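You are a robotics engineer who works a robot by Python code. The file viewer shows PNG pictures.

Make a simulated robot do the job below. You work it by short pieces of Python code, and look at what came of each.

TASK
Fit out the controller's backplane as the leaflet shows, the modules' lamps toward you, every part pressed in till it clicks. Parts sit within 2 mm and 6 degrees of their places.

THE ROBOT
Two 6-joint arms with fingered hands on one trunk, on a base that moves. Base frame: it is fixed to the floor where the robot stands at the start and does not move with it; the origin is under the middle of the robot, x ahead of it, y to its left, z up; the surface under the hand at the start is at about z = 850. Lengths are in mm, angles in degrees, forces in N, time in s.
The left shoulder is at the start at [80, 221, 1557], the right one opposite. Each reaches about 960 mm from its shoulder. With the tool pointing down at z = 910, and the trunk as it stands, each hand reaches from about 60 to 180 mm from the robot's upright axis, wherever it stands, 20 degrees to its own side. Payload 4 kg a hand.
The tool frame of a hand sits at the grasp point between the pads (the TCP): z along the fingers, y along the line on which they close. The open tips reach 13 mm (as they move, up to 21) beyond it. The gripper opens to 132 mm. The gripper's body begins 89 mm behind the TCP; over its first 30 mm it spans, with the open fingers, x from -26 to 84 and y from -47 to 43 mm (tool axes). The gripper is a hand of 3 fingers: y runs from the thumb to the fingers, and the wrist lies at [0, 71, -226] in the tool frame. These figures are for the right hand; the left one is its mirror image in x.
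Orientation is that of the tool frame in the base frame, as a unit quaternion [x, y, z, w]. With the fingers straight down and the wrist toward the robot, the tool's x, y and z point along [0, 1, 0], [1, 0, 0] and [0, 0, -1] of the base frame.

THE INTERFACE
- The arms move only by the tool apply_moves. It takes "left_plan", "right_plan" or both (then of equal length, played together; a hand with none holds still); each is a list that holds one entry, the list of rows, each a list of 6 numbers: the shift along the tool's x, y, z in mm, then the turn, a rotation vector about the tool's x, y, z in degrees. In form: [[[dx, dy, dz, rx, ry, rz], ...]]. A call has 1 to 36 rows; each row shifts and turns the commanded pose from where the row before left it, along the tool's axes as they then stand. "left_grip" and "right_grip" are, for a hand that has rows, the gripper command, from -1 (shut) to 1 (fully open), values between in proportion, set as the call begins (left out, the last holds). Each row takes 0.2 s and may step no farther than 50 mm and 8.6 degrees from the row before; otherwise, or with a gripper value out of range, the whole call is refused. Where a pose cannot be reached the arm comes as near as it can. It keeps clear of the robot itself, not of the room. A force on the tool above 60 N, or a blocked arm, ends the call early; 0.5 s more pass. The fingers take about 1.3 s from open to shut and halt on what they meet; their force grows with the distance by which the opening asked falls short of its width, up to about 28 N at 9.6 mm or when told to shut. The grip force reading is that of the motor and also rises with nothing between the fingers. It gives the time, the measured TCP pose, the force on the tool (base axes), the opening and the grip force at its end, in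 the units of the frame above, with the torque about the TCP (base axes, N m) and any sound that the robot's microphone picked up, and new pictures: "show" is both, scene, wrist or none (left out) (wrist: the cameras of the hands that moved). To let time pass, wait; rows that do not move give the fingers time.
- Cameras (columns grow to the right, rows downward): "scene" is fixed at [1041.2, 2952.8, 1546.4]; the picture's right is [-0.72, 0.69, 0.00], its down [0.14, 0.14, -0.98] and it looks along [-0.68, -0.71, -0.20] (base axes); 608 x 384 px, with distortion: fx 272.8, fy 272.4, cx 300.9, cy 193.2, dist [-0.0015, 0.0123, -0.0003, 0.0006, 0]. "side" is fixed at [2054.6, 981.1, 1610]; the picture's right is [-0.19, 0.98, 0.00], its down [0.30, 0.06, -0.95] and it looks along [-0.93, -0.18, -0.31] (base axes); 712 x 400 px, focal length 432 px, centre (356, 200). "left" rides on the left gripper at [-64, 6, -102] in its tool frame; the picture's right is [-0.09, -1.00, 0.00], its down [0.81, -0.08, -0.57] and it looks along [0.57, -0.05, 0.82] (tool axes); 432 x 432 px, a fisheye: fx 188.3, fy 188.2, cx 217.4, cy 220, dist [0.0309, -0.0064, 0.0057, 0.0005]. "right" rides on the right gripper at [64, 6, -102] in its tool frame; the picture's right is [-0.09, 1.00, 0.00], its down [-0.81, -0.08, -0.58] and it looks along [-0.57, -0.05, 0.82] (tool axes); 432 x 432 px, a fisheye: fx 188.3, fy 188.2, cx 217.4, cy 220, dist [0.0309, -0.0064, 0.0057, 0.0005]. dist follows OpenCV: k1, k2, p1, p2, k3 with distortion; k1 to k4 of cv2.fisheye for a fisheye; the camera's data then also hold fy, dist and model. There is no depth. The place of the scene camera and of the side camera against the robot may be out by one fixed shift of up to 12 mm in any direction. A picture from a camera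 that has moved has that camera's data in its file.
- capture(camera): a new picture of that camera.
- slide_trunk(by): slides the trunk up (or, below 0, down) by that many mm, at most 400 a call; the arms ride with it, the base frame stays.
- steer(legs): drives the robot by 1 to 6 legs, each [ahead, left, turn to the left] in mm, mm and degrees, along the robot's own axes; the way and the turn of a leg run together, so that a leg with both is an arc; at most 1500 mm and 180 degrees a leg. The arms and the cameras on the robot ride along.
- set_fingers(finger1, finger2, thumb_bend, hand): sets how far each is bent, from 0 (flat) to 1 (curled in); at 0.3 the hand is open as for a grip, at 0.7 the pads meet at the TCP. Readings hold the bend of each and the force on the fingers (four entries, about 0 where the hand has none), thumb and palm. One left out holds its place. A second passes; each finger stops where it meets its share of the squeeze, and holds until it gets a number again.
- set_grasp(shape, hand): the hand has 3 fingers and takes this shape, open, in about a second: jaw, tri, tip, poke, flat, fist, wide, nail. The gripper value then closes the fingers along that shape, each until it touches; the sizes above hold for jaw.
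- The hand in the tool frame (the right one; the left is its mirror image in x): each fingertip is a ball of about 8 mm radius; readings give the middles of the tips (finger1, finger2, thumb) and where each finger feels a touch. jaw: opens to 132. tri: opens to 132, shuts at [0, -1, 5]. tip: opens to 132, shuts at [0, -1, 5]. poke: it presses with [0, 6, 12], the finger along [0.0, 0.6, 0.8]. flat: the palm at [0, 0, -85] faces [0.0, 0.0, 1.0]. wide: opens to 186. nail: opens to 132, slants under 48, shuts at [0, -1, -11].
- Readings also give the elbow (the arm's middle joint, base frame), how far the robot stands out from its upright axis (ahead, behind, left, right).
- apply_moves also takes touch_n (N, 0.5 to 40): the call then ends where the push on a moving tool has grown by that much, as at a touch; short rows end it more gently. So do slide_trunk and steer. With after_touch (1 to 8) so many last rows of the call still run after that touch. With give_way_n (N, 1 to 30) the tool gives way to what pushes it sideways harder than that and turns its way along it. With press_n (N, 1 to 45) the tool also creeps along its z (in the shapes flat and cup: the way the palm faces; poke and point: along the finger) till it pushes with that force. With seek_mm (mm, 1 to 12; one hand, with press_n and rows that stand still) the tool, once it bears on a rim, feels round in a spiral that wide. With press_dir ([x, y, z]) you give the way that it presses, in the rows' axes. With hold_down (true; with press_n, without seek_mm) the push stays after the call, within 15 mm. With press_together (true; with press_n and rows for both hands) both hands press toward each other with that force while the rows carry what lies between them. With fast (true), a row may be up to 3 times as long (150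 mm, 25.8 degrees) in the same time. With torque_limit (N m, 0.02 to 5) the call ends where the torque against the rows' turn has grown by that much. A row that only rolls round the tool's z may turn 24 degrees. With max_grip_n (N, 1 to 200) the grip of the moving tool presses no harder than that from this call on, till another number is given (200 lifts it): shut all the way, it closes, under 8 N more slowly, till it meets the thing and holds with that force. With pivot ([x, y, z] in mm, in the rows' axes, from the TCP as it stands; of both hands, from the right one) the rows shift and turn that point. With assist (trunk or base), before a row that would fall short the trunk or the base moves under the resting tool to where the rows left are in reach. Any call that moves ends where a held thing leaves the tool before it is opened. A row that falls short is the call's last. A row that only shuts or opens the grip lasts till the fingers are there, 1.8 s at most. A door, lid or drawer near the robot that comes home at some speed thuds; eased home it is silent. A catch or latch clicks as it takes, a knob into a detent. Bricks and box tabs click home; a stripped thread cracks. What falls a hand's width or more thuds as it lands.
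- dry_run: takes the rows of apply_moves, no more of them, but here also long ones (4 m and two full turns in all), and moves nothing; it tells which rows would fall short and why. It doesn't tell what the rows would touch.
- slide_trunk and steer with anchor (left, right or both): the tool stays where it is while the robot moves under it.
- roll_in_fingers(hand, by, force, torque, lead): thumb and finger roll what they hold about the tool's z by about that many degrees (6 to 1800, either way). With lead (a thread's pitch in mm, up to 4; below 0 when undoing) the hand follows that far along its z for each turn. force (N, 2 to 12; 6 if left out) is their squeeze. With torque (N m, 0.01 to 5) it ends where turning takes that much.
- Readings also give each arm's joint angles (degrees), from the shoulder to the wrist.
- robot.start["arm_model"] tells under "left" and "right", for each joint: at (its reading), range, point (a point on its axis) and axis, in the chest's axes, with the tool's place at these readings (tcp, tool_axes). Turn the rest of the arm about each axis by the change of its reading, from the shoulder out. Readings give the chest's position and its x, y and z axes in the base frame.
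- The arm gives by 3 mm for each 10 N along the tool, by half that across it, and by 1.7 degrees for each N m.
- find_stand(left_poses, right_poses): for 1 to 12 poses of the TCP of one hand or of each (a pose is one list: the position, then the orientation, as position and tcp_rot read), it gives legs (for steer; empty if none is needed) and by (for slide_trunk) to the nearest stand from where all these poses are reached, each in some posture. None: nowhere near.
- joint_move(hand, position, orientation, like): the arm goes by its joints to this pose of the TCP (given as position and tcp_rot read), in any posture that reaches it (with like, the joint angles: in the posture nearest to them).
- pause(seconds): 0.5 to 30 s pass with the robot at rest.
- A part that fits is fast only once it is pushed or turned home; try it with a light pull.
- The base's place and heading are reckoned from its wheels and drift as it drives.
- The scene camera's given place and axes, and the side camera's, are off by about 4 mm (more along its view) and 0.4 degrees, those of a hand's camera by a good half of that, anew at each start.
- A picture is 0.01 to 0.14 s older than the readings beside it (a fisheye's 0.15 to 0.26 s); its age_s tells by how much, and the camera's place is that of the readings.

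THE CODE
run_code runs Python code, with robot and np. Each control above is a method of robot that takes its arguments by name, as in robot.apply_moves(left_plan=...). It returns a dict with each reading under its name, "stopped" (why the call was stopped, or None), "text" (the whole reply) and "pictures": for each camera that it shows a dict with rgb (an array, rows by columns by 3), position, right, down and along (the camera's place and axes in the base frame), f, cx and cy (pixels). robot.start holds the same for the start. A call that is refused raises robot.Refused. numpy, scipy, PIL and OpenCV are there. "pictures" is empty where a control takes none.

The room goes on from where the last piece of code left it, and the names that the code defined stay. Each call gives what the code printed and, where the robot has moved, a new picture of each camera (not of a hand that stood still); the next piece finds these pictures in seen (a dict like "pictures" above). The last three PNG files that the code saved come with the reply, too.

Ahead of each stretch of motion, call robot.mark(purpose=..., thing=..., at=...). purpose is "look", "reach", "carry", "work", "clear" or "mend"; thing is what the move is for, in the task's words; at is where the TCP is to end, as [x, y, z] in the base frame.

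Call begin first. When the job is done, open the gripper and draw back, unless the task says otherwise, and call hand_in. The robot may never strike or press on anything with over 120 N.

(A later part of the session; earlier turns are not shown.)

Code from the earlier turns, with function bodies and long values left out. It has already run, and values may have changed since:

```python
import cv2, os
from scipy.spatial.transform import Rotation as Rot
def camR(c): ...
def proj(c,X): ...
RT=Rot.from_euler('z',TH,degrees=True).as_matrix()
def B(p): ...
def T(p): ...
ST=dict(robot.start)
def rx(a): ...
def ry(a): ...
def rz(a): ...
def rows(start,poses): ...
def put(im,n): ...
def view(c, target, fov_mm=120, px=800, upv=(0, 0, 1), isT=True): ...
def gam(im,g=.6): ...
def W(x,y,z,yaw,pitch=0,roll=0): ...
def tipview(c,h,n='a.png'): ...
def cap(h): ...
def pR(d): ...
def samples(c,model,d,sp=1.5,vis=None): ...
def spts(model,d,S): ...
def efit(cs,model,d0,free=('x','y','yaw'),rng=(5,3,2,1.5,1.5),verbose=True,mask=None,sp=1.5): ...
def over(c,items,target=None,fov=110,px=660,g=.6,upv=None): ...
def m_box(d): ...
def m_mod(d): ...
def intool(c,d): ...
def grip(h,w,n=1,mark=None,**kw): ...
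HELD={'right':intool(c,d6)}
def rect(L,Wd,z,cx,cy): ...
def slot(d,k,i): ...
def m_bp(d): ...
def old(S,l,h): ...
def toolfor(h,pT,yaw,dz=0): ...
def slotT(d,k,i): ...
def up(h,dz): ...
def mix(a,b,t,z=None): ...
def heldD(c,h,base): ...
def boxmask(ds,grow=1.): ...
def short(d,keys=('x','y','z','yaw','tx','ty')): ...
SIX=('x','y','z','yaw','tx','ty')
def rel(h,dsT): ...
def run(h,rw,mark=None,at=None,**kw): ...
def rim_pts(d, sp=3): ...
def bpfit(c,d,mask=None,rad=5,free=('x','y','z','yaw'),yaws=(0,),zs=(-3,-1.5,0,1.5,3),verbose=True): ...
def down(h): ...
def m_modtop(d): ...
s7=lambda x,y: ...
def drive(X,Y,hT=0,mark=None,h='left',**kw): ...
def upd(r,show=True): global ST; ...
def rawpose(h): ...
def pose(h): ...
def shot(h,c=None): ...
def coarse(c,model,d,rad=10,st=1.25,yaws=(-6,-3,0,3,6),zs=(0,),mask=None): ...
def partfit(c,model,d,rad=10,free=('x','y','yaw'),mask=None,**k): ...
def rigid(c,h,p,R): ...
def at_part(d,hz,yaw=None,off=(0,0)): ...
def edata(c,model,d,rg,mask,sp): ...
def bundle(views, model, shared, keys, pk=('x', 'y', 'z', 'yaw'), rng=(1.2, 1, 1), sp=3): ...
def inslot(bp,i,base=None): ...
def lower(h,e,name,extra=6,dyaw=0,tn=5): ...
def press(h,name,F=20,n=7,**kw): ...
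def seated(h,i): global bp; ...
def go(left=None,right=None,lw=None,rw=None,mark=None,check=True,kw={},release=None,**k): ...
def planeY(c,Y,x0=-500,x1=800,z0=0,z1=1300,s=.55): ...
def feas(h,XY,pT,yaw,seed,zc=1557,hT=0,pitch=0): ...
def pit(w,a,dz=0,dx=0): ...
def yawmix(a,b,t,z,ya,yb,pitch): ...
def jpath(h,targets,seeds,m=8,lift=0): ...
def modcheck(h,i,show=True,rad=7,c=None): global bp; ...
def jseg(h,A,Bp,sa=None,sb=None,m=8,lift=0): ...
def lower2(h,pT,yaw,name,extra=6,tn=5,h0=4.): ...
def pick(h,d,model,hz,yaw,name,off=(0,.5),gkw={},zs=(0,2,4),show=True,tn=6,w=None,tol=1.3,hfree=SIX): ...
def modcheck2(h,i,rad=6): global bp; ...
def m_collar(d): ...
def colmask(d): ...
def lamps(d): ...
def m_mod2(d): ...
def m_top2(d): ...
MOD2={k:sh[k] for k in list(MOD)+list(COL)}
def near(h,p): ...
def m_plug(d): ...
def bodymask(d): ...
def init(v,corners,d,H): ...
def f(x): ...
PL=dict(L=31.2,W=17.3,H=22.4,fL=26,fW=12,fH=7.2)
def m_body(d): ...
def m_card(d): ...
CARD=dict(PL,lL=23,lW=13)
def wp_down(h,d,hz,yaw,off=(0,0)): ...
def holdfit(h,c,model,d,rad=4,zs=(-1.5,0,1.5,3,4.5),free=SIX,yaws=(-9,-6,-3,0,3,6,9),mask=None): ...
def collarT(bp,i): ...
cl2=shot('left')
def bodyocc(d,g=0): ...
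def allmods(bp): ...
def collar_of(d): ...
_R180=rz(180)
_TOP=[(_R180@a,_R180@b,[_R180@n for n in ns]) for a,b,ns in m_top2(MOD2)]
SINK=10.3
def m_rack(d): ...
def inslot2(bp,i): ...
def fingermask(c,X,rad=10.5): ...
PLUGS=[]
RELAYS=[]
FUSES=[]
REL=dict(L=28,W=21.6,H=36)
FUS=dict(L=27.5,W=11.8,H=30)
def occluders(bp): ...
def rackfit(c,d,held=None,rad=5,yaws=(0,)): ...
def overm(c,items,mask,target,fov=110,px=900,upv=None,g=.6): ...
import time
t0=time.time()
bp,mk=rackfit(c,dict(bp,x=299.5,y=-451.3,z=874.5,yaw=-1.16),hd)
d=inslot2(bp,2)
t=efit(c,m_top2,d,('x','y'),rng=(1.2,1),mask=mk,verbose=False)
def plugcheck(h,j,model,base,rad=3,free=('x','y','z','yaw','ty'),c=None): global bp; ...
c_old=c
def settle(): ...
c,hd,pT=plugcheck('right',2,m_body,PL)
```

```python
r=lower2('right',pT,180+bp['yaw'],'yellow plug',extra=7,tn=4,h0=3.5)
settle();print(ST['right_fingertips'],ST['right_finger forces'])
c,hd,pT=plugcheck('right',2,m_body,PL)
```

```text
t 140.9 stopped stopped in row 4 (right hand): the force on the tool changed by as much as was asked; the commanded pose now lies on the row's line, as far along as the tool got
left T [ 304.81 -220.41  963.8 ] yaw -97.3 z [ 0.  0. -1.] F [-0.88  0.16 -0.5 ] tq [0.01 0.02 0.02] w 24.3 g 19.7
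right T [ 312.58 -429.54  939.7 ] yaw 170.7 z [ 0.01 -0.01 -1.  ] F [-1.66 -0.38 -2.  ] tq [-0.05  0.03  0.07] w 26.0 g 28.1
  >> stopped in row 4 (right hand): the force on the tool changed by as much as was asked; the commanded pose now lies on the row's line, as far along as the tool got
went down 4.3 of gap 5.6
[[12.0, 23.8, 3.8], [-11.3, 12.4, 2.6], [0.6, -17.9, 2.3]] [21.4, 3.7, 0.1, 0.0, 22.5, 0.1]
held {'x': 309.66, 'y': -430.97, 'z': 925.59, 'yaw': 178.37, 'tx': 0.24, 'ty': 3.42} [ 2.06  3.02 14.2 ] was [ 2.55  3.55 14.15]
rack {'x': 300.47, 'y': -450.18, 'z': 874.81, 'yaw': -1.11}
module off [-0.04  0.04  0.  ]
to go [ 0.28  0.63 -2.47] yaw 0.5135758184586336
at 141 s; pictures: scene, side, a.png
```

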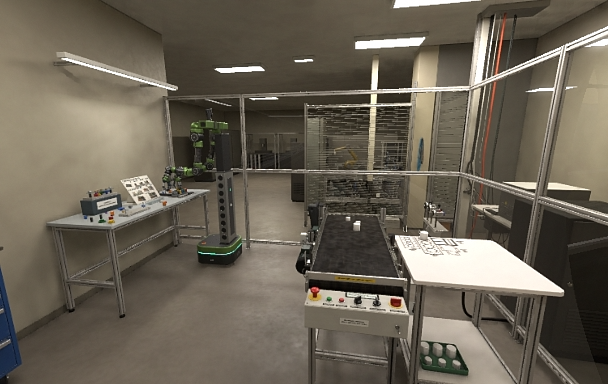

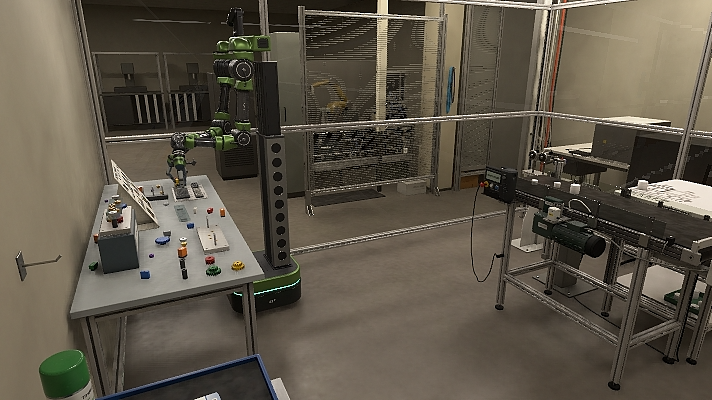

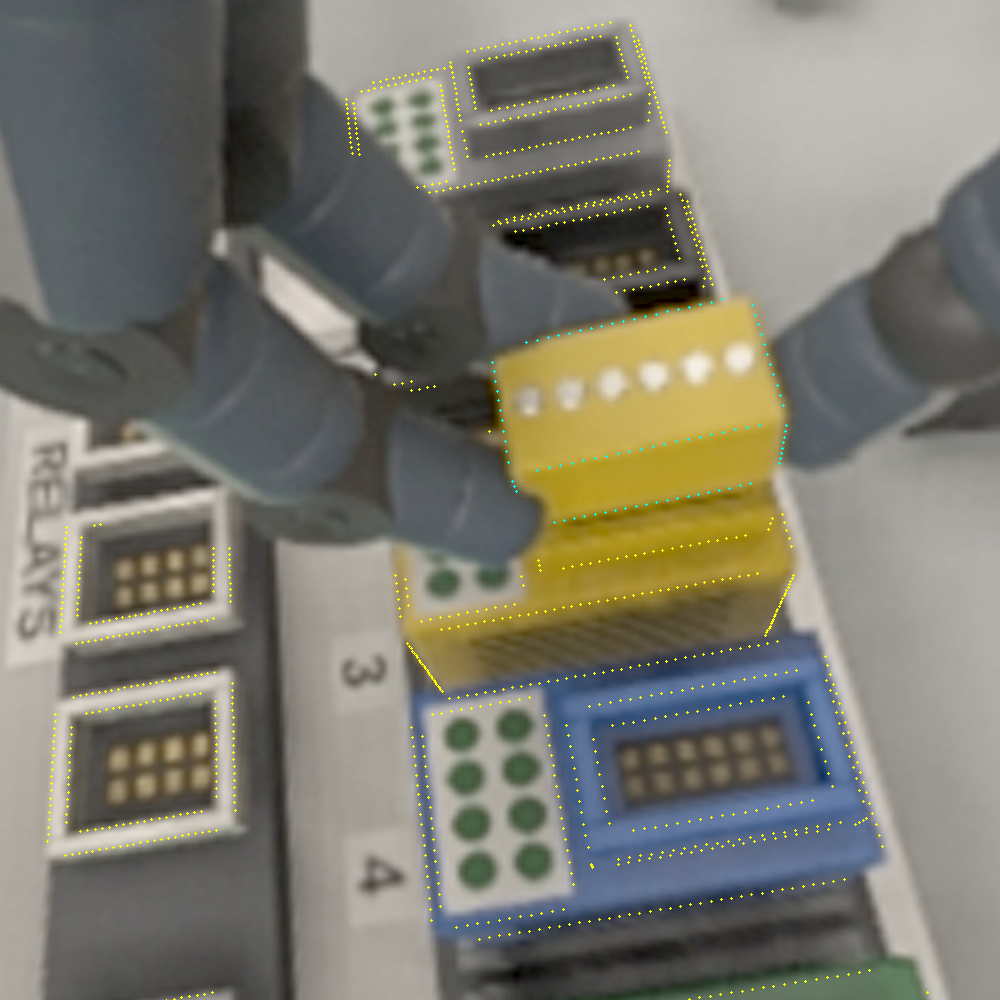

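```python
r=press('right','yellow plug',F=16,n=8,seek_mm=3);print(ST['right_fingertips'],ST['right_finger forces'])
c=shot('right');put(overm(c,[(m_body,heldD(c,'right',PL))],None,pT+[-10,0,0],fov=100,px=800),'a.png')
```

```text
t 154.9 stopped stopped in row 8 (right hand): it sank and bears again, or is held from two sides; the commanded pose is now the measured one
left T [ 304.53 -220.45  963.9 ] yaw -97.3 z [ 0.  0. -1.] F [-0.14  0.48  0.  ] tq [-0.02 -0.01 -0.02] w 22.7 g 19.1
right T [ 313.52 -430.12  931.3 ] yaw 169.8 z [-0.03  0.01 -1.  ] F [-4.46 -1.79  4.3 ] tq [0.   0.02 0.03] w 24.4 g 28.2
  >> the right tool went since the first touch: [0.6, -0.7, -5.7]
  >> heard: snap
  >> stopped in row 8 (right hand): it sank and bears again, or is held from two sides; the commanded pose is now the measured one
sank 8.5 [-0.57, -0.81, 6.46]
[[12.7, 23.9, 3.7], [-11.9, 10.8, 4.0], [0.6, -17.9, 2.3]] [24.0, 5.9, 0.0, 0.0, 21.8, 0.1]
at 155 s; pictures: scene, right, side, a.png
```

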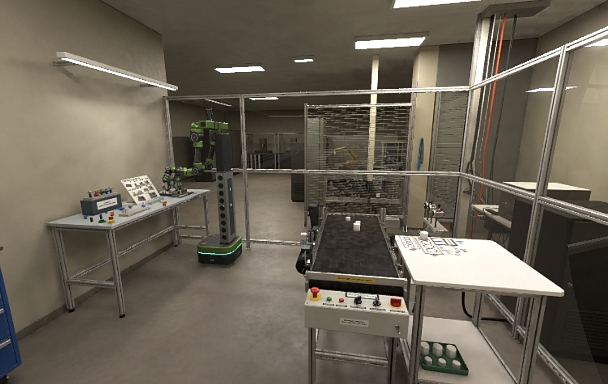

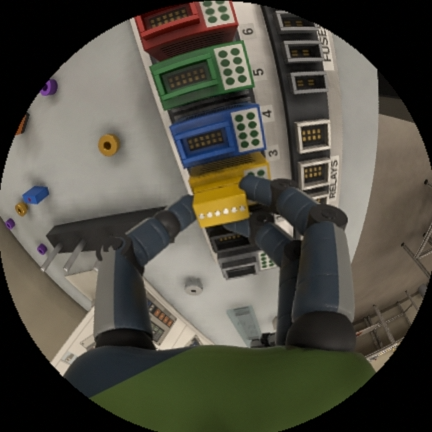

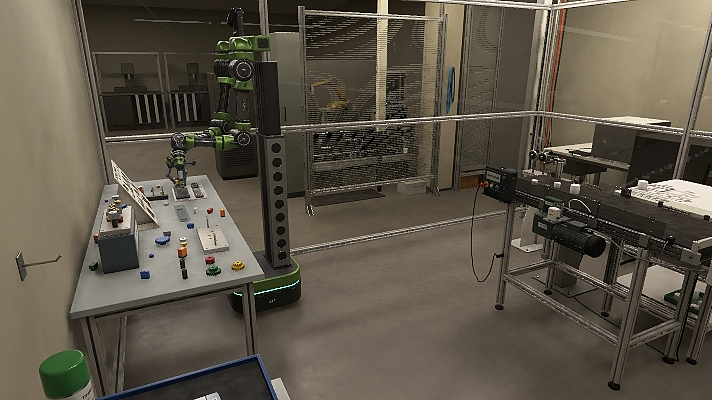

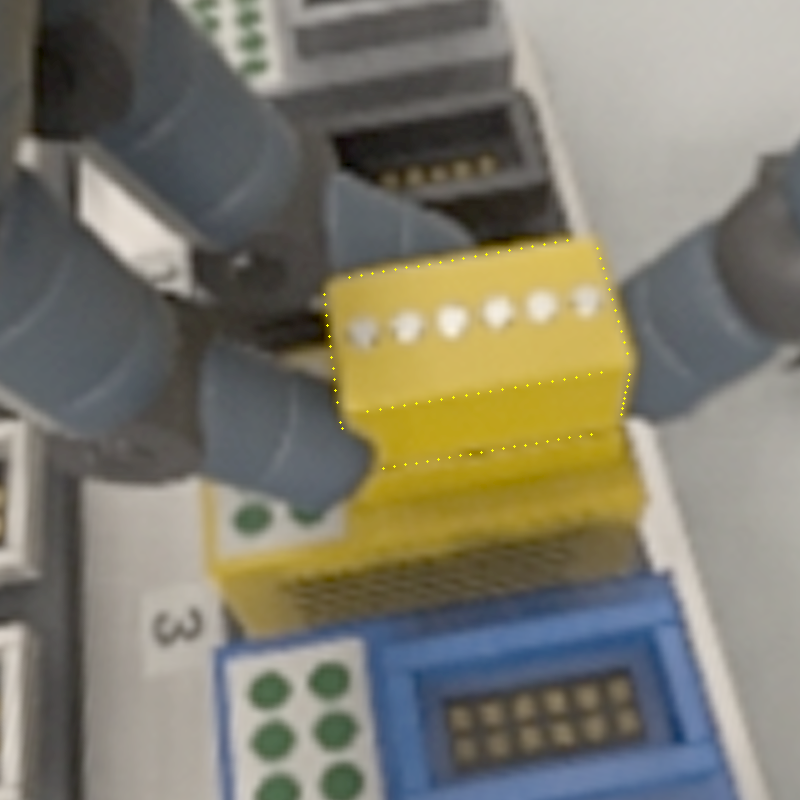

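```python
PLUGS=[2]
cl=shot('left');pch=holdfit('left',cl,m_card,heldD(cl,'left',CARD),rad=1.6,zs=(-1,0,1),yaws=(-3,0,3))
R0=Rot.from_matrix(HELD['left'][1]).as_euler('ZYX',degrees=True);print(R0,ST['left_fingertips'])
a=pose('right');tr=W(230,-720,985,115);al=pose('left');tg=toolfor('left',collarT(bp,1),180+bp['yaw'],7)
r=go(right=[up('right',35),mix(a,tr,.2,985),tr],left=[mix(al,tg,.2,968),mix(al,tg,.5,975),mix(al,tg,.9,972),tg],rw=50,release='right',mark=('carry','black card','left'),blend=.5)
if r:
    settle();print(ST['left_fingertips']);c,hd,pT=plugcheck('left',1,m_card,CARD,rad=5,free=SIX)
```

```text
left held {'x': 300.14, 'y': -224.79, 'z': 947.69, 'yaw': -106.7, 'tx': -4.65, 'ty': -2.08} [-3.98  4.45 16.34]
[ 99.29   2.26 175.18] [[-11.8, 24.2, 4.8], [11.4, 14.2, 4.1], [-0.7, -18.6, 4.3]]
t 158.8 stopped None
left T [ 313.28 -393.22  947.  ] yaw -171.5 z [ 0.04 -0.09 -1.  ] F [-0.52 -0.86  0.6 ] tq [-0.02  0.    0.02] w 22.7 g 19.2
right T [ 231.36 -718.08  986.1 ] yaw 115.3 z [ 0.  0. -1.] F [-0.84 -0.62 -0.4 ] tq [-0.02  0.03  0.02] w 51.0 g 0.1
[[-11.8, 24.2, 4.8], [11.4, 14.2, 4.1], [-0.7, -18.6, 4.3]]
held {'x': 307.4, 'y': -389.62, 'z': 932.66, 'yaw': 177.23, 'tx': 2.07, 'ty': -2.92} [-5.21  5.61 13.78] was [-3.98  4.45 16.34]
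rack {'x': 299.63, 'y': -451.25, 'z': 874.32, 'yaw': -0.93}
module off [0.47 0.03 0.  ]
to go [  2.54  -1.77 -10.02] yaw 1.8393226134273277
at 159 s; pictures: scene, right, left, side, a.png
```

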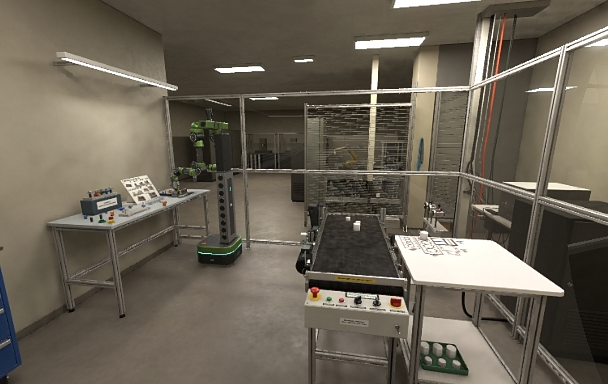

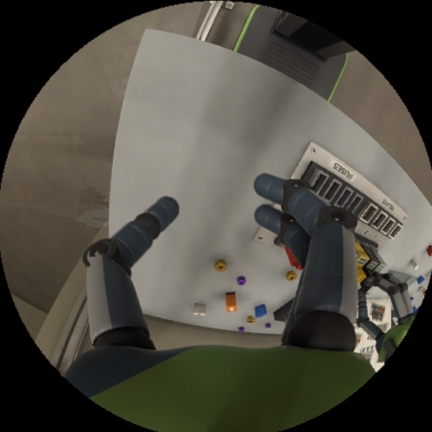

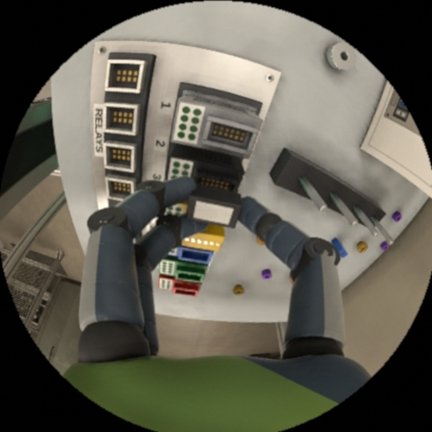

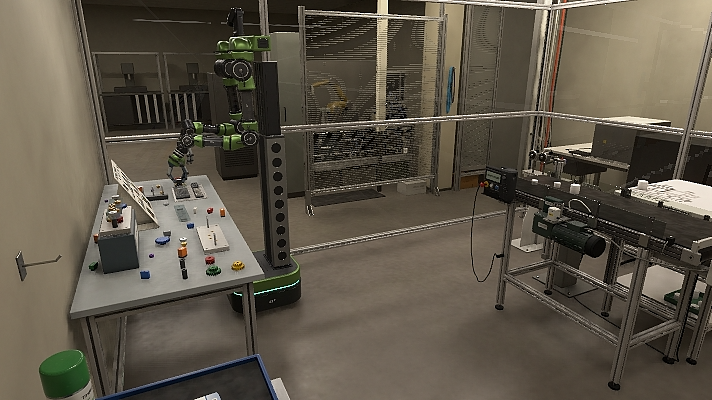

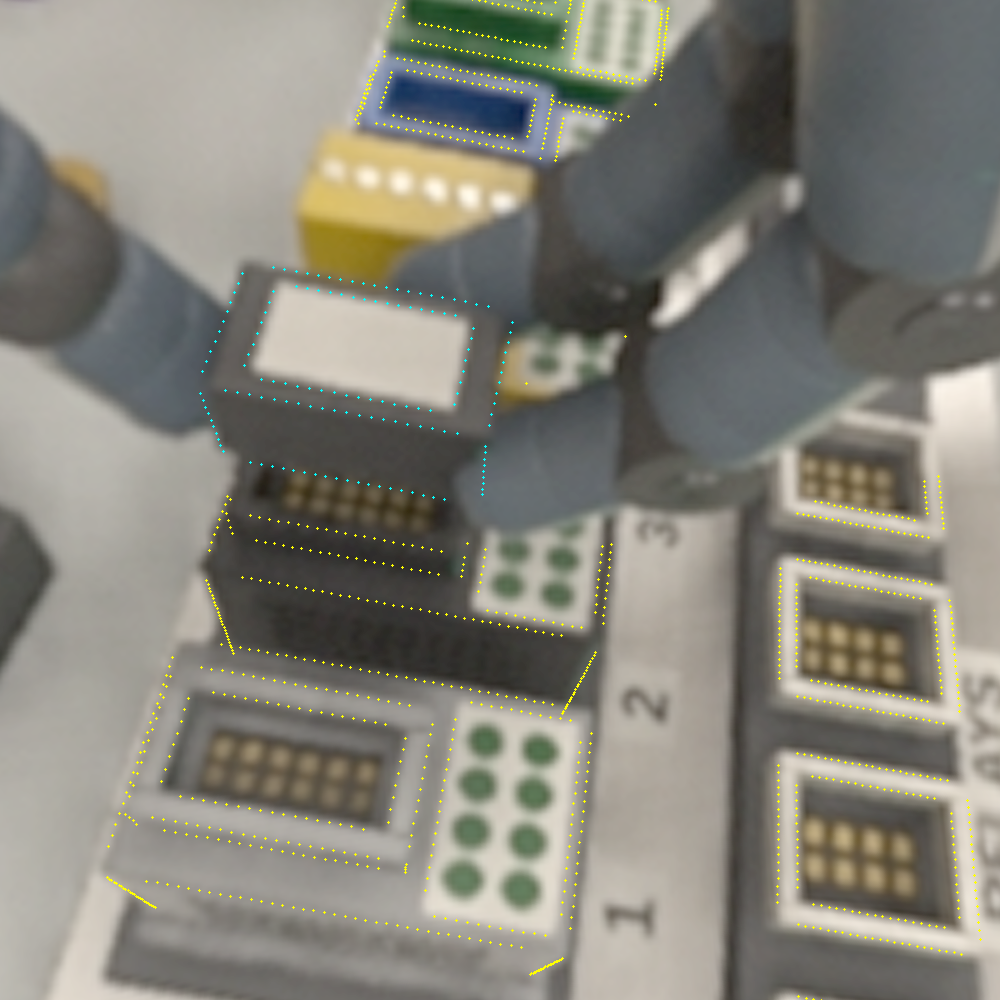

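```python
def toolview(c,pt,fov=60,px=520):
    p,R=c['tool'];return view(c,p+R@np.array(pt,float),fov,px,upv=-R[:,0]*(1 if c['hand']=='right' else -1),isT=False)
ims=[]
for s in (cl2,cl,c):
    im=gam(toolview(s,[-2,4,0])['rgb'],.5).copy()
    for k in range(0,520,52): cv2.line(im,(k,0),(k,520),(255,255,0),1) if k%104==52 else None; cv2.line(im,(0,k),(520,k),(255,255,0),1) if k%104==52 else None
    ims.append(im)
put(np.hstack(ims),'a.png')
def tfit(c,h,model,base,x0,free=('x','y','z','yaw'),rng=(1.5,1.2,1,1),mask=None,rad=0,yaws=(0,),verbose=True):
    # fit in the tool's frame; x0: x,y,z (tool), yaw, tx, ty relative to an upright part
    p,R=c['tool'];F=np.diag([1.,-1,-1])          # frame U: tool frame turned so that z is up
    cu=dict(c);Q=RT@F@R.T                           # base -> "base" of U (T() of it is U)
    cu['position']=Q@(c['position']-p);M=camR(c)@Q.T;cu['right'],cu['down'],cu['along']=M;cu['tool']=(np.zeros(3),Q@R)
    d=dict(base,x=x0[0],y=-x0[1],z=-x0[2],yaw=x0[3],tx=x0[4],ty=x0[5])
    if rad: d=coarse(cu,model,d,rad,st=.6,yaws=yaws)
    d=efit(cu,model,d,free,rng=rng,verbose=False,sp=1)
    q,Rq=pR(d);out=[d['x'],-d['y'],-d['z'],d['yaw'],d['tx'],d['ty']]
    if verbose: print('in tool',np.round(out,2),{k:round(float(d[k]),2) for k in free if k not in SIX})
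    return out,(F@q,F@Rq),cu,d
def m_label(d): return rect(d['lL'],d['lW'],d['H'],0,0)
for s in (cl2,cl,c):
    tfit(s,'left',m_card,CARD,[-2.5,4,16.8,-98,0,0],rad=2,yaws=(-2,0,2))
    tfit(s,'left',m_card,CARD,[-2.5,4,16.8,-98,0,0],free=('x','y','yaw','tx','ty'),rad=2,yaws=(-2,0,2))
    tfit(s,'left',m_label,CARD,[-2.5,4,16.8,-98,0,0],rad=2,yaws=(-2,0,2))
```

```text
in tool [ -2.14   4.18  16.58 -97.78   0.     0.  ] {}
in tool [ -2.34   3.98  16.8  -97.48  -1.24   0.45] {}
in tool [ -1.4    4.19  17.53 -97.56   0.     0.  ] {}
in tool [ -1.25   3.91  17.99 -97.08   0.     0.  ] {}
in tool [ -3.64   4.19  16.8  -98.88  -4.77  -1.49] {}
in tool [ -0.44   3.9   18.78 -98.23   0.     0.  ] {}
in tool [ -1.66   3.86  17.21 -97.58   0.     0.  ] {}
in tool [ -1.91   3.63  16.8  -96.96  -0.02   1.02] {}
in tool [  0.04   3.9   19.3  -98.22   0.     0.  ] {}
at 159 s; pictures: a.png
```

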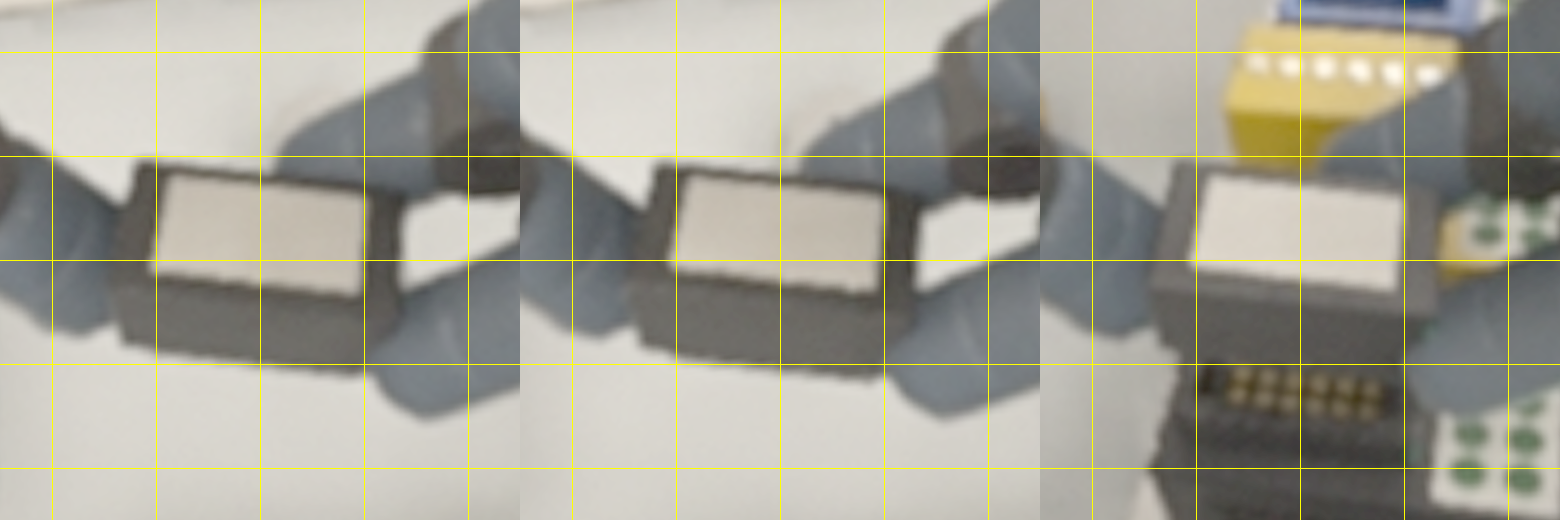

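```python
def setheld(h,v):
    F=np.diag([1.,-1,-1]);HELD[h]=(np.array(v[:3],float),F@rz(v[3])@ry(v[5])@rx(v[4]))
setheld('left',[-2.7,4,17,-98,-3,0])
hd=heldD(c,'left',CARD);print(short(hd),pT-[hd['x'],hd['y'],hd['z']])
r=lower2('left',pT,180+bp['yaw'],'black card',extra=7,tn=4,h0=3.5)
settle();c=shot('left');hd=heldD(c,'left',CARD);bp,mk=rackfit(c,bp,hd,2);print(collarT(bp,1)-[hd['x'],hd['y'],hd['z']],ST['left_force'])
put(overm(c,[(m_rack,bp),(m_card,hd)],mk,pT+[-10,0,0],fov=90,px=800),'a.png')
```

```text
{'x': 309.48, 'y': -392.14, 'z': 929.73, 'yaw': -179.53, 'tx': 2.0, 'ty': 2.17} [ 0.46  0.75 -7.09]
t 161.1 stopped stopped in row 6 (left hand): the force on the tool changed by as much as was asked; the commanded pose now lies on the row's line, as far along as the tool got
left T [ 316.44 -391.83  941.3 ] yaw -173.1 z [ 0.   -0.05 -1.  ] F [-0.78 -0.04  1.  ] tq [-0.02  0.04  0.01] w 23.8 g 26.6
right T [ 231.9  -717.86  985.8 ] yaw 115.3 z [ 0.  0. -1.] F [ 0.94 -0.08 -0.5 ] tq [0.01 0.   0.04] w 51.0 g 0.1
  >> stopped in row 6 (left hand): the force on the tool changed by as much as was asked; the commanded pose now lies on the row's line, as far along as the tool got
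went down 5.7 of gap 7.1
rack {'x': 299.76, 'y': -449.95, 'z': 874.69, 'yaw': -0.95}
[-1.52  0.02 -1.31] [-0.9, 0.1, -0.2]
at 162 s; pictures: scene, left, side, a.png
```

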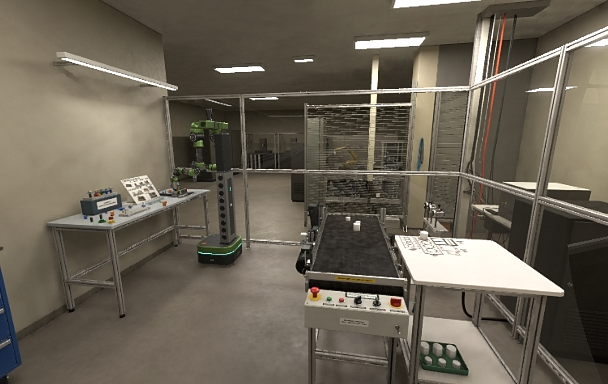

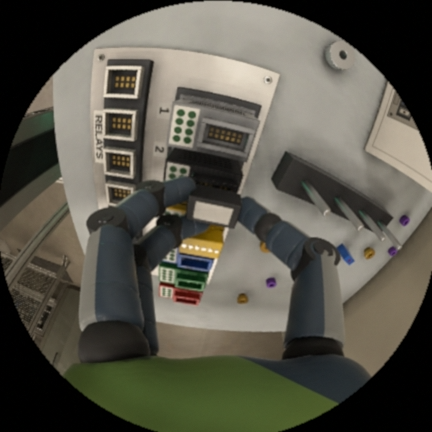

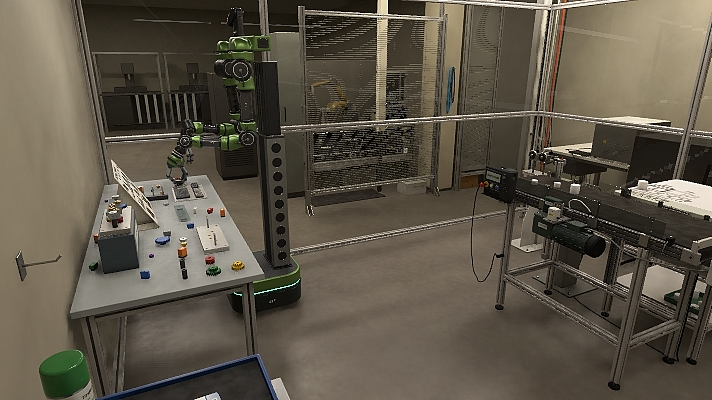

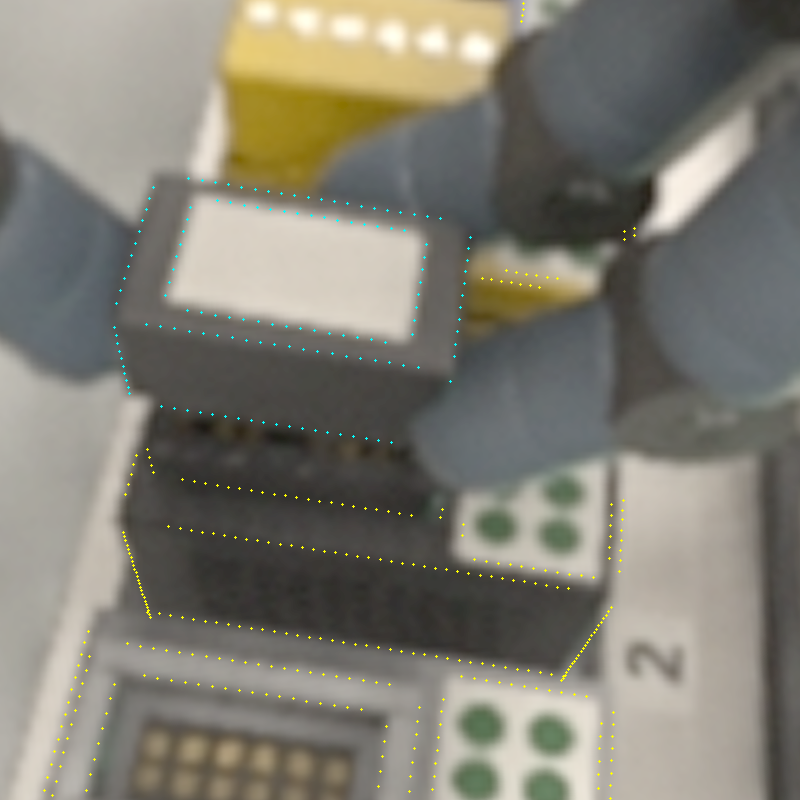

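```python
r=press('left','black card',F=16,n=7);print(ST['left_fingertips'],ST['left_finger forces'])
c=shot('left');put(overm(c,[(m_card,heldD(c,'left',CARD))],None,pT+[-10,0,0],fov=90,px=800),'a.png')
```

```text
t 163.2 stopped None
left T [ 316.88 -393.41  938.8 ] yaw -173.1 z [ 0.01 -0.05 -1.  ] F [-1.64 -0.02 15.2 ] tq [ 0.01 -0.1   0.02] w 25.3 g 27.4
right T [ 228.98 -717.92  986.6 ] yaw 115.3 z [ 0. -0. -1.] F [-0.36 -0.98  0.3 ] tq [ 0.02 -0.01 -0.01] w 51.0 g 0.1
sank 2.6 [-0.51, 0.93, 11.98]
[[-12.1, 26.1, 4.0], [11.3, 14.2, 4.3], [0.0, -14.8, 2.5]] [23.9, 4.9, 0.0, 0.0, 26.4, 0.0]
at 163 s; pictures: scene, side, a.png
```

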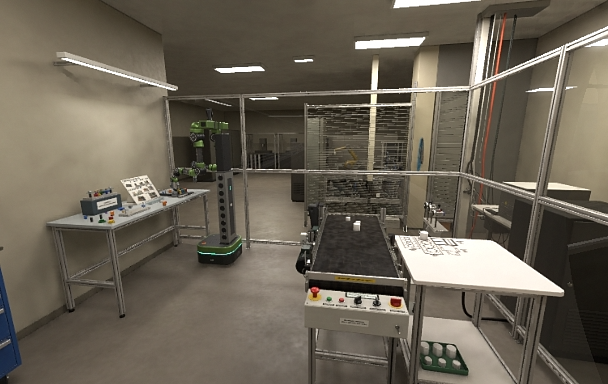

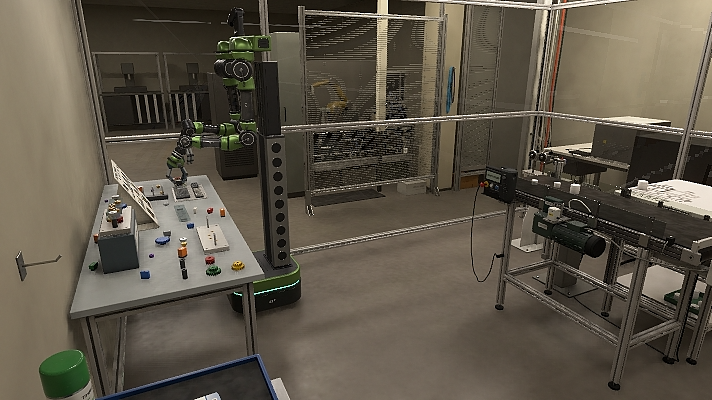

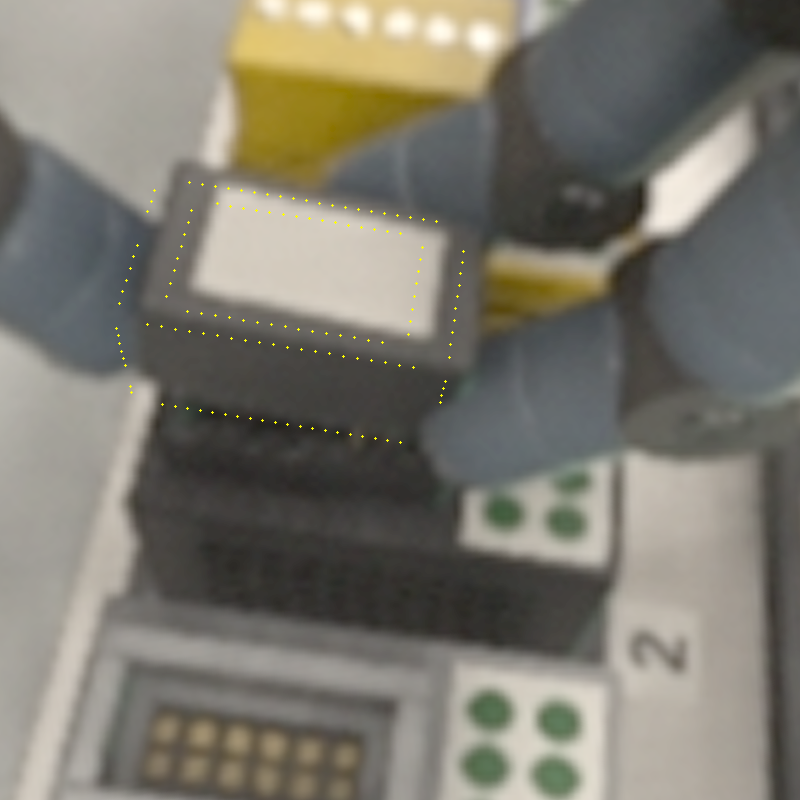

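```python
hd0=heldD(c,'left',CARD);bp,mk=rackfit(c,bp,hd0,3)
d=inslot2(bp,1);t=partfit(c,m_top2,d,2,('x','y'),mask=mk,yaws=(0,),st=.5);pT=collar_of(t);print('collar',pT,collarT(bp,1))
for z in (pT[2]-1.5,pT[2],pT[2]+1):
    e=coarse(c,m_card,dict(hd0,z=z),4,st=.6,yaws=(-3,0,3));e1=efit(c,m_card,e,('x','y','yaw'),rng=(1.3,1.1,1),verbose=False,sp=1);e2=efit(c,m_card,e1,('x','y','yaw','tx','ty'),rng=(1.3,1.1,1),verbose=False,sp=1)
    print(short(e1),short(e2),intool(c,e2)[0])
    if z==pT[2]: eb=e2
put(overm(c,[(m_top2,t),(m_card,eb)],mk,pT+[-5,0,5],fov=70,px=900,g=.4),'a.png')
```

```text
rack {'x': 298.99, 'y': -451.5, 'z': 874.98, 'yaw': -0.98}
fit {'x': 300.68, 'y': -391.67, 'z': 864.68, 'yaw': 179.02}
collar [ 309.79 -391.83  923.3 ] [ 309.12 -391.67  923.3 ]
{'x': 309.76, 'y': -392.45, 'z': 921.8, 'yaw': 177.39, 'tx': -0.13, 'ty': 0.46} {'x': 311.36, 'y': -392.08, 'z': 921.8, 'yaw': 179.47, 'tx': -1.18, 'ty': 4.85} [-2.27  4.51 17.12]
{'x': 309.56, 'y': -391.63, 'z': 923.3, 'yaw': 177.48, 'tx': -0.13, 'ty': 0.46} {'x': 309.19, 'y': -391.41, 'z': 923.3, 'yaw': 177.18, 'tx': -0.68, 'ty': -0.61} [-3.11  6.59 15.57]
{'x': 309.56, 'y': -391.06, 'z': 924.3, 'yaw': 177.06, 'tx': -0.13, 'ty': 0.46} {'x': 309.05, 'y': -390.97, 'z': 924.3, 'yaw': 176.52, 'tx': -0.21, 'ty': -0.77} [-3.51  6.67 14.55]
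at 163 s; pictures: a.png
```

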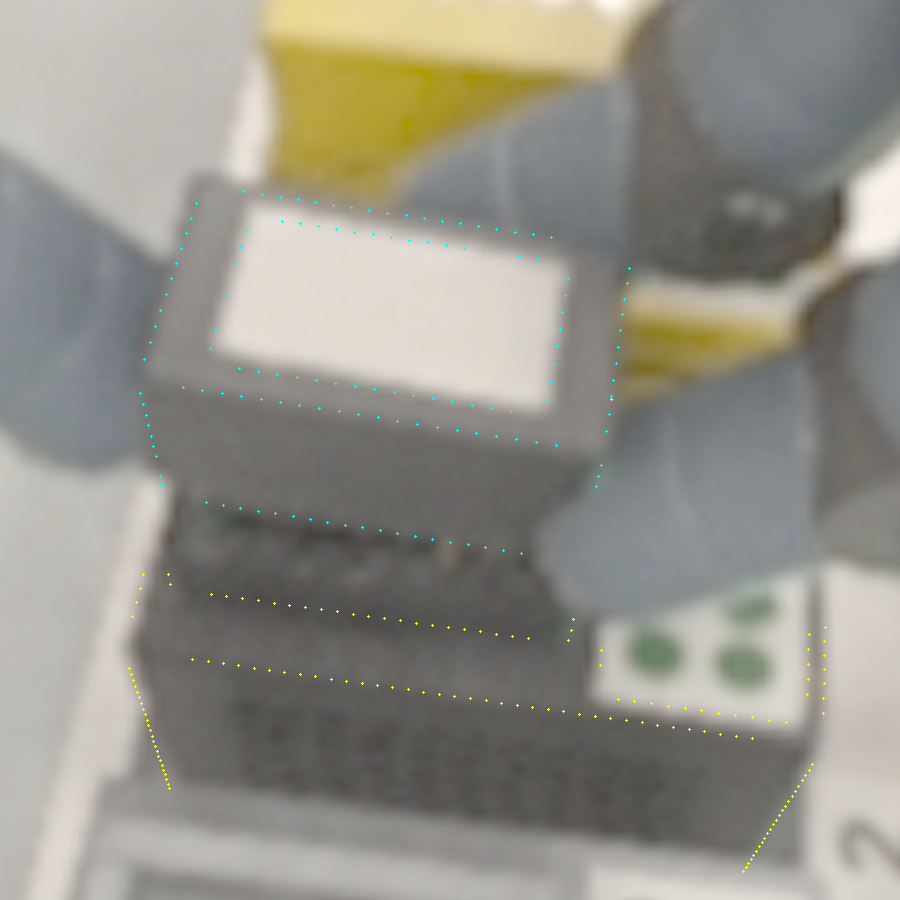

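```python
e=coarse(c,m_label,eb,2,st=.4,yaws=(-3,-1.5,0,1.5));e3=efit(c,m_label,dict(e,tx=0,ty=0),('x','y','yaw','lL','lW'),rng=(1.5,1.2,1),sp=.8)
e4=efit(c,m_card,dict(e3,lL=23,lW=13),('x','y','yaw','tx','z'),rng=(1.2,1,1),sp=.8)
t2=efit(c,m_top2,t,('x','y','yaw'),rng=(1.2,1),mask=mk,verbose=False);print(short(t2))
put(np.hstack([overm(c,[(m_top2,t),(m_card,e3)],mk,pT+[-5,0,5],fov=60,px=700,g=.4),overm(c,[(m_top2,t),(m_card,e4)],mk,pT+[-5,0,5],fov=60,px=700,g=.4)]),'a.png')
```

```text
{'L': 31.2, 'W': 17.3, 'H': 22.4, 'fL': 26.0, 'fW': 12.0, 'fH': 7.2, 'lL': 22.85, 'lW': 12.86, 'x': 309.42, 'y': -392.38, 'z': 923.3, 'yaw': 175.51, 'ty': 0.0, 'tx': 0.0} n 88 med 0.12
{'L': 31.2, 'W': 17.3, 'H': 22.4, 'fL': 26.0, 'fW': 12.0, 'fH': 7.2, 'lL': 23.0, 'lW': 13.0, 'x': 309.4, 'y': -391.58, 'z': 923.47, 'yaw': 174.96, 'ty': 0.0, 'tx': -1.62} n 152 med 0.23
{'x': 300.63, 'y': -391.57, 'z': 864.68, 'yaw': 177.88}
at 163 s; pictures: a.png
```

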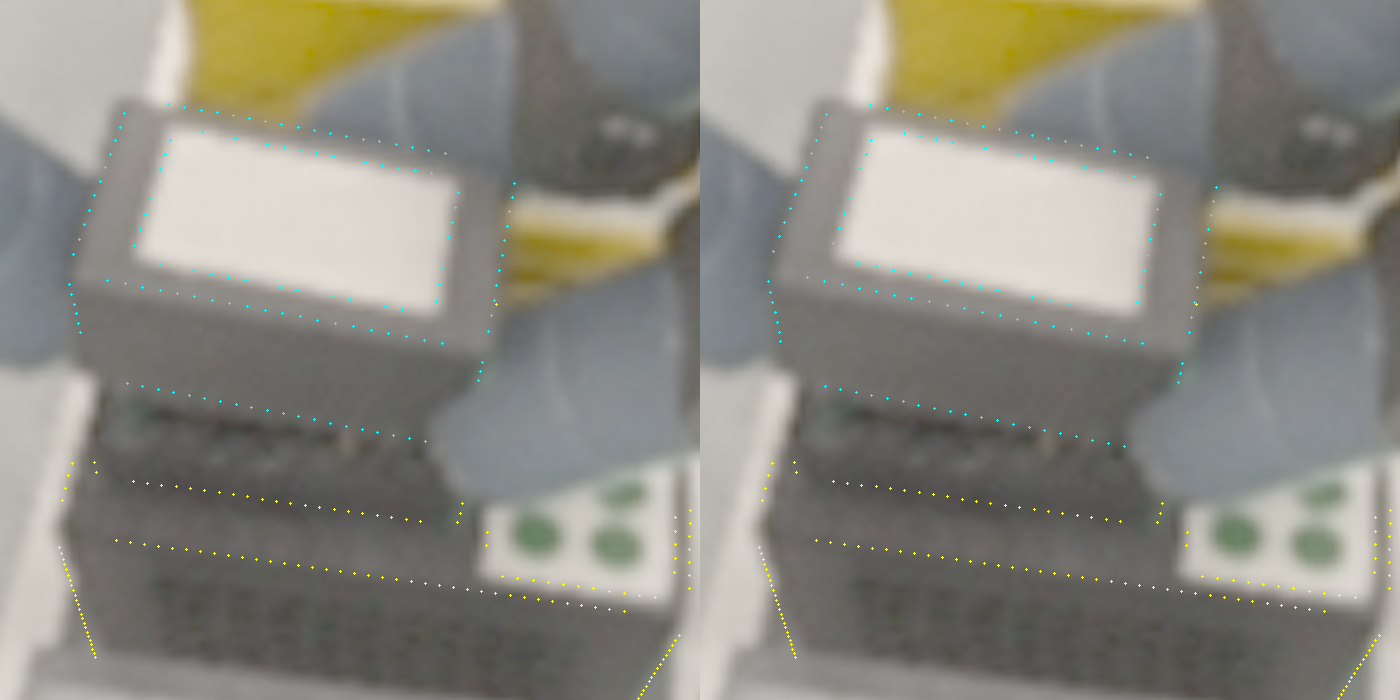

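```python
a=pose('left');ctr=B([e4['x'],e4['y'],e4['z']])
def turn_about(a,ctr,ang,sh=(0,0,0)): Q=rz(ang);return (ctr+Q@(a[0]-ctr)+B(sh),Q@a[1])
ps=[turn_about(a,ctr,k*3.3/4,(0.1*k,0.05*k,0)) for k in (0,0,1,2,3,4,4,4)]
z0=a[0][2]
r=run('left',rows(a,ps),mark=('mend','black card'),press_n=5,press_dir=down('left'));print(z0-rawpose('left')[0][2])
r=press('left','black card',F=16,n=6);print(ST['left_fingertips'],ST['left_finger forces'])
c=shot('left');put(overm(c,[(m_top2,t)],None,pT+[-5,0,5],fov=70,px=800,g=.4),'a.png')
```

```text
t 165.0 stopped None
left T [ 316.88 -392.91  941.2 ] yaw -169.9 z [ 0.   -0.05 -1.  ] F [-0.4  0.3  5.7] tq [ 0.01 -0.05 -0.15] w 25.1 g 28.2
right T [ 231.62 -717.9   987.2 ] yaw 115.3 z [ 0.  0. -1.] F [ 0.12 -0.34  0.  ] tq [ 0.02 -0.03 -0.04] w 51.0 g 0.2
-2.187053944559011
t 166.4 stopped None
left T [ 317.42 -391.19  938.8 ] yaw -170.1 z [ 0.01 -0.05 -1.  ] F [-2.1  1.7 15. ] tq [ 0.02 -0.04 -0.09] w 25.7 g 28.2
right T [ 230.82 -718.3   986.  ] yaw 115.3 z [ 0. -0. -1.] F [ 0.4 -0.3  1.5] tq [ 0.02 -0.02  0.02] w 51.0 g 0.1
sank 2.4 [0.09, 1.85, 12.84]
[[-12.7, 24.0, 3.9], [12.6, 12.6, 3.3], [0.4, -16.2, 1.9]] [24.3, 4.3, 0.1, 0.1, 25.9, 0.2]
at 166 s; pictures: scene, left, side, a.png
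```

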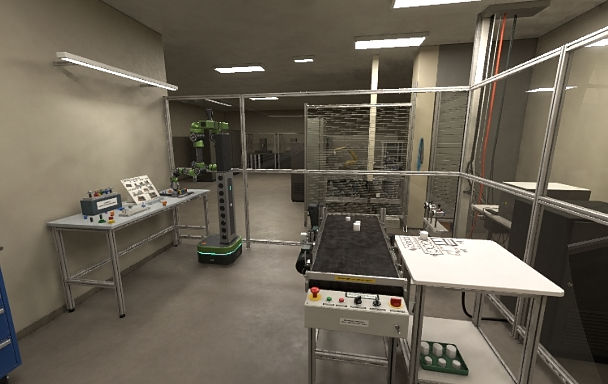

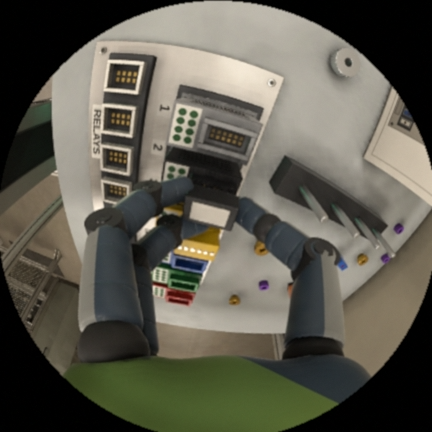

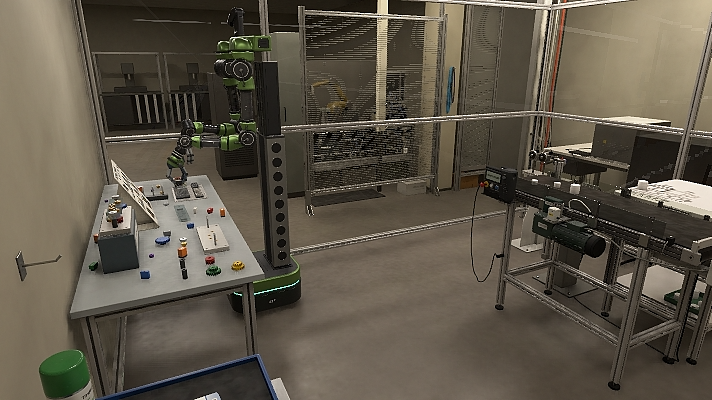

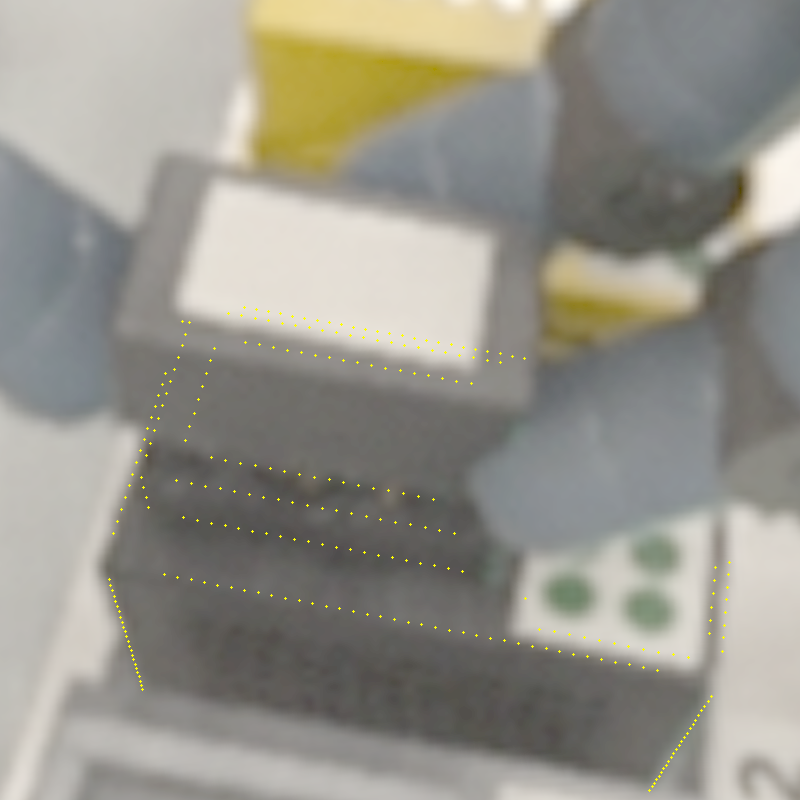

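```python
settle();c=shot('left');print(T(ST['left_force']),T(ST['left_wrist_torque']))
hd0=dict(e4);bp,mk=rackfit(c,bp,hd0,3)
d=inslot2(bp,1);t=partfit(c,m_top2,d,2,('x','y'),mask=mk,yaws=(0,),st=.5);pT=collar_of(t);print('collar',pT,collarT(bp,1))
e=coarse(c,m_card,dict(e4,z=pT[2],tx=0,ty=0),3,st=.5,yaws=(-3,-1.5,0,1.5,3,4.5))
e3=efit(c,m_label,e,('x','y','yaw','lL','lW'),rng=(1.5,1.2,1),sp=.8)
e5=efit(c,m_card,dict(e3,lL=23,lW=13),SIX,rng=(1.2,1,1),sp=.8)
e6=efit(c,m_card,dict(e3,lL=23,lW=13),('x','y','yaw','tx','ty'),rng=(1.2,1,1),sp=.8)
ims=[capture for capture in [cap('left') for _ in range(6)]]
cavg=dict(c,rgb=np.mean([k['rgb'].astype(float) for k in ims],0).astype(np.uint8))
v=view(cavg,pT+[-3,0,5],55,800,upv=(0,-1,0));im=v['rgb'].astype(float);im=np.clip((im-np.percentile(im,1))/(np.percentile(im,55)-np.percentile(im,1)),0,1)**.8*255
put(np.hstack([overm(c,[(m_top2,t),(m_card,e6)],mk,pT+[-3,0,5],fov=55,px=800,g=.4,upv=(0,-1,0)),im.astype(np.uint8)]),'a.png')
cr=shot('right');put(gam(view(cr,pT+[0,0,5],90,700)['rgb']),'b.png')
```

```text
[-1.74  0.18 15.1 ] [ 0.03  0.   -0.08]
rack {'x': 299.37, 'y': -450.7, 'z': 875.51, 'yaw': -1.03}
fit {'x': 301.16, 'y': -390.84, 'z': 865.21, 'yaw': 178.97}
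collar [ 310.27 -391.01  923.83] [ 309.56 -390.87  923.83]
{'L': 31.2, 'W': 17.3, 'H': 22.4, 'fL': 26.0, 'fW': 12.0, 'fH': 7.2, 'lL': 22.96, 'lW': 12.91, 'x': 310.37, 'y': -391.44, 'z': 923.83, 'yaw': 178.33, 'ty': 0.0, 'tx': 0.0} n 88 med 0.08
{'L': 31.2, 'W': 17.3, 'H': 22.4, 'fL': 26.0, 'fW': 12.0, 'fH': 7.2, 'lL': 23.0, 'lW': 13.0, 'x': 312.25, 'y': -391.91, 'z': 923.25, 'yaw': 181.39, 'ty': 5.0, 'tx': 0.15} n 143 med 0.09
{'L': 31.2, 'W': 17.3, 'H': 22.4, 'fL': 26.0, 'fW': 12.0, 'fH': 7.2, 'lL': 23.0, 'lW': 13.0, 'x': 312.26, 'y': -391.34, 'z': 923.83, 'yaw': 181.73, 'ty': 5.3, 'tx': -0.23} n 154 med 0.13
at 167 s; pictures: scene, side, a.png, b.png
```

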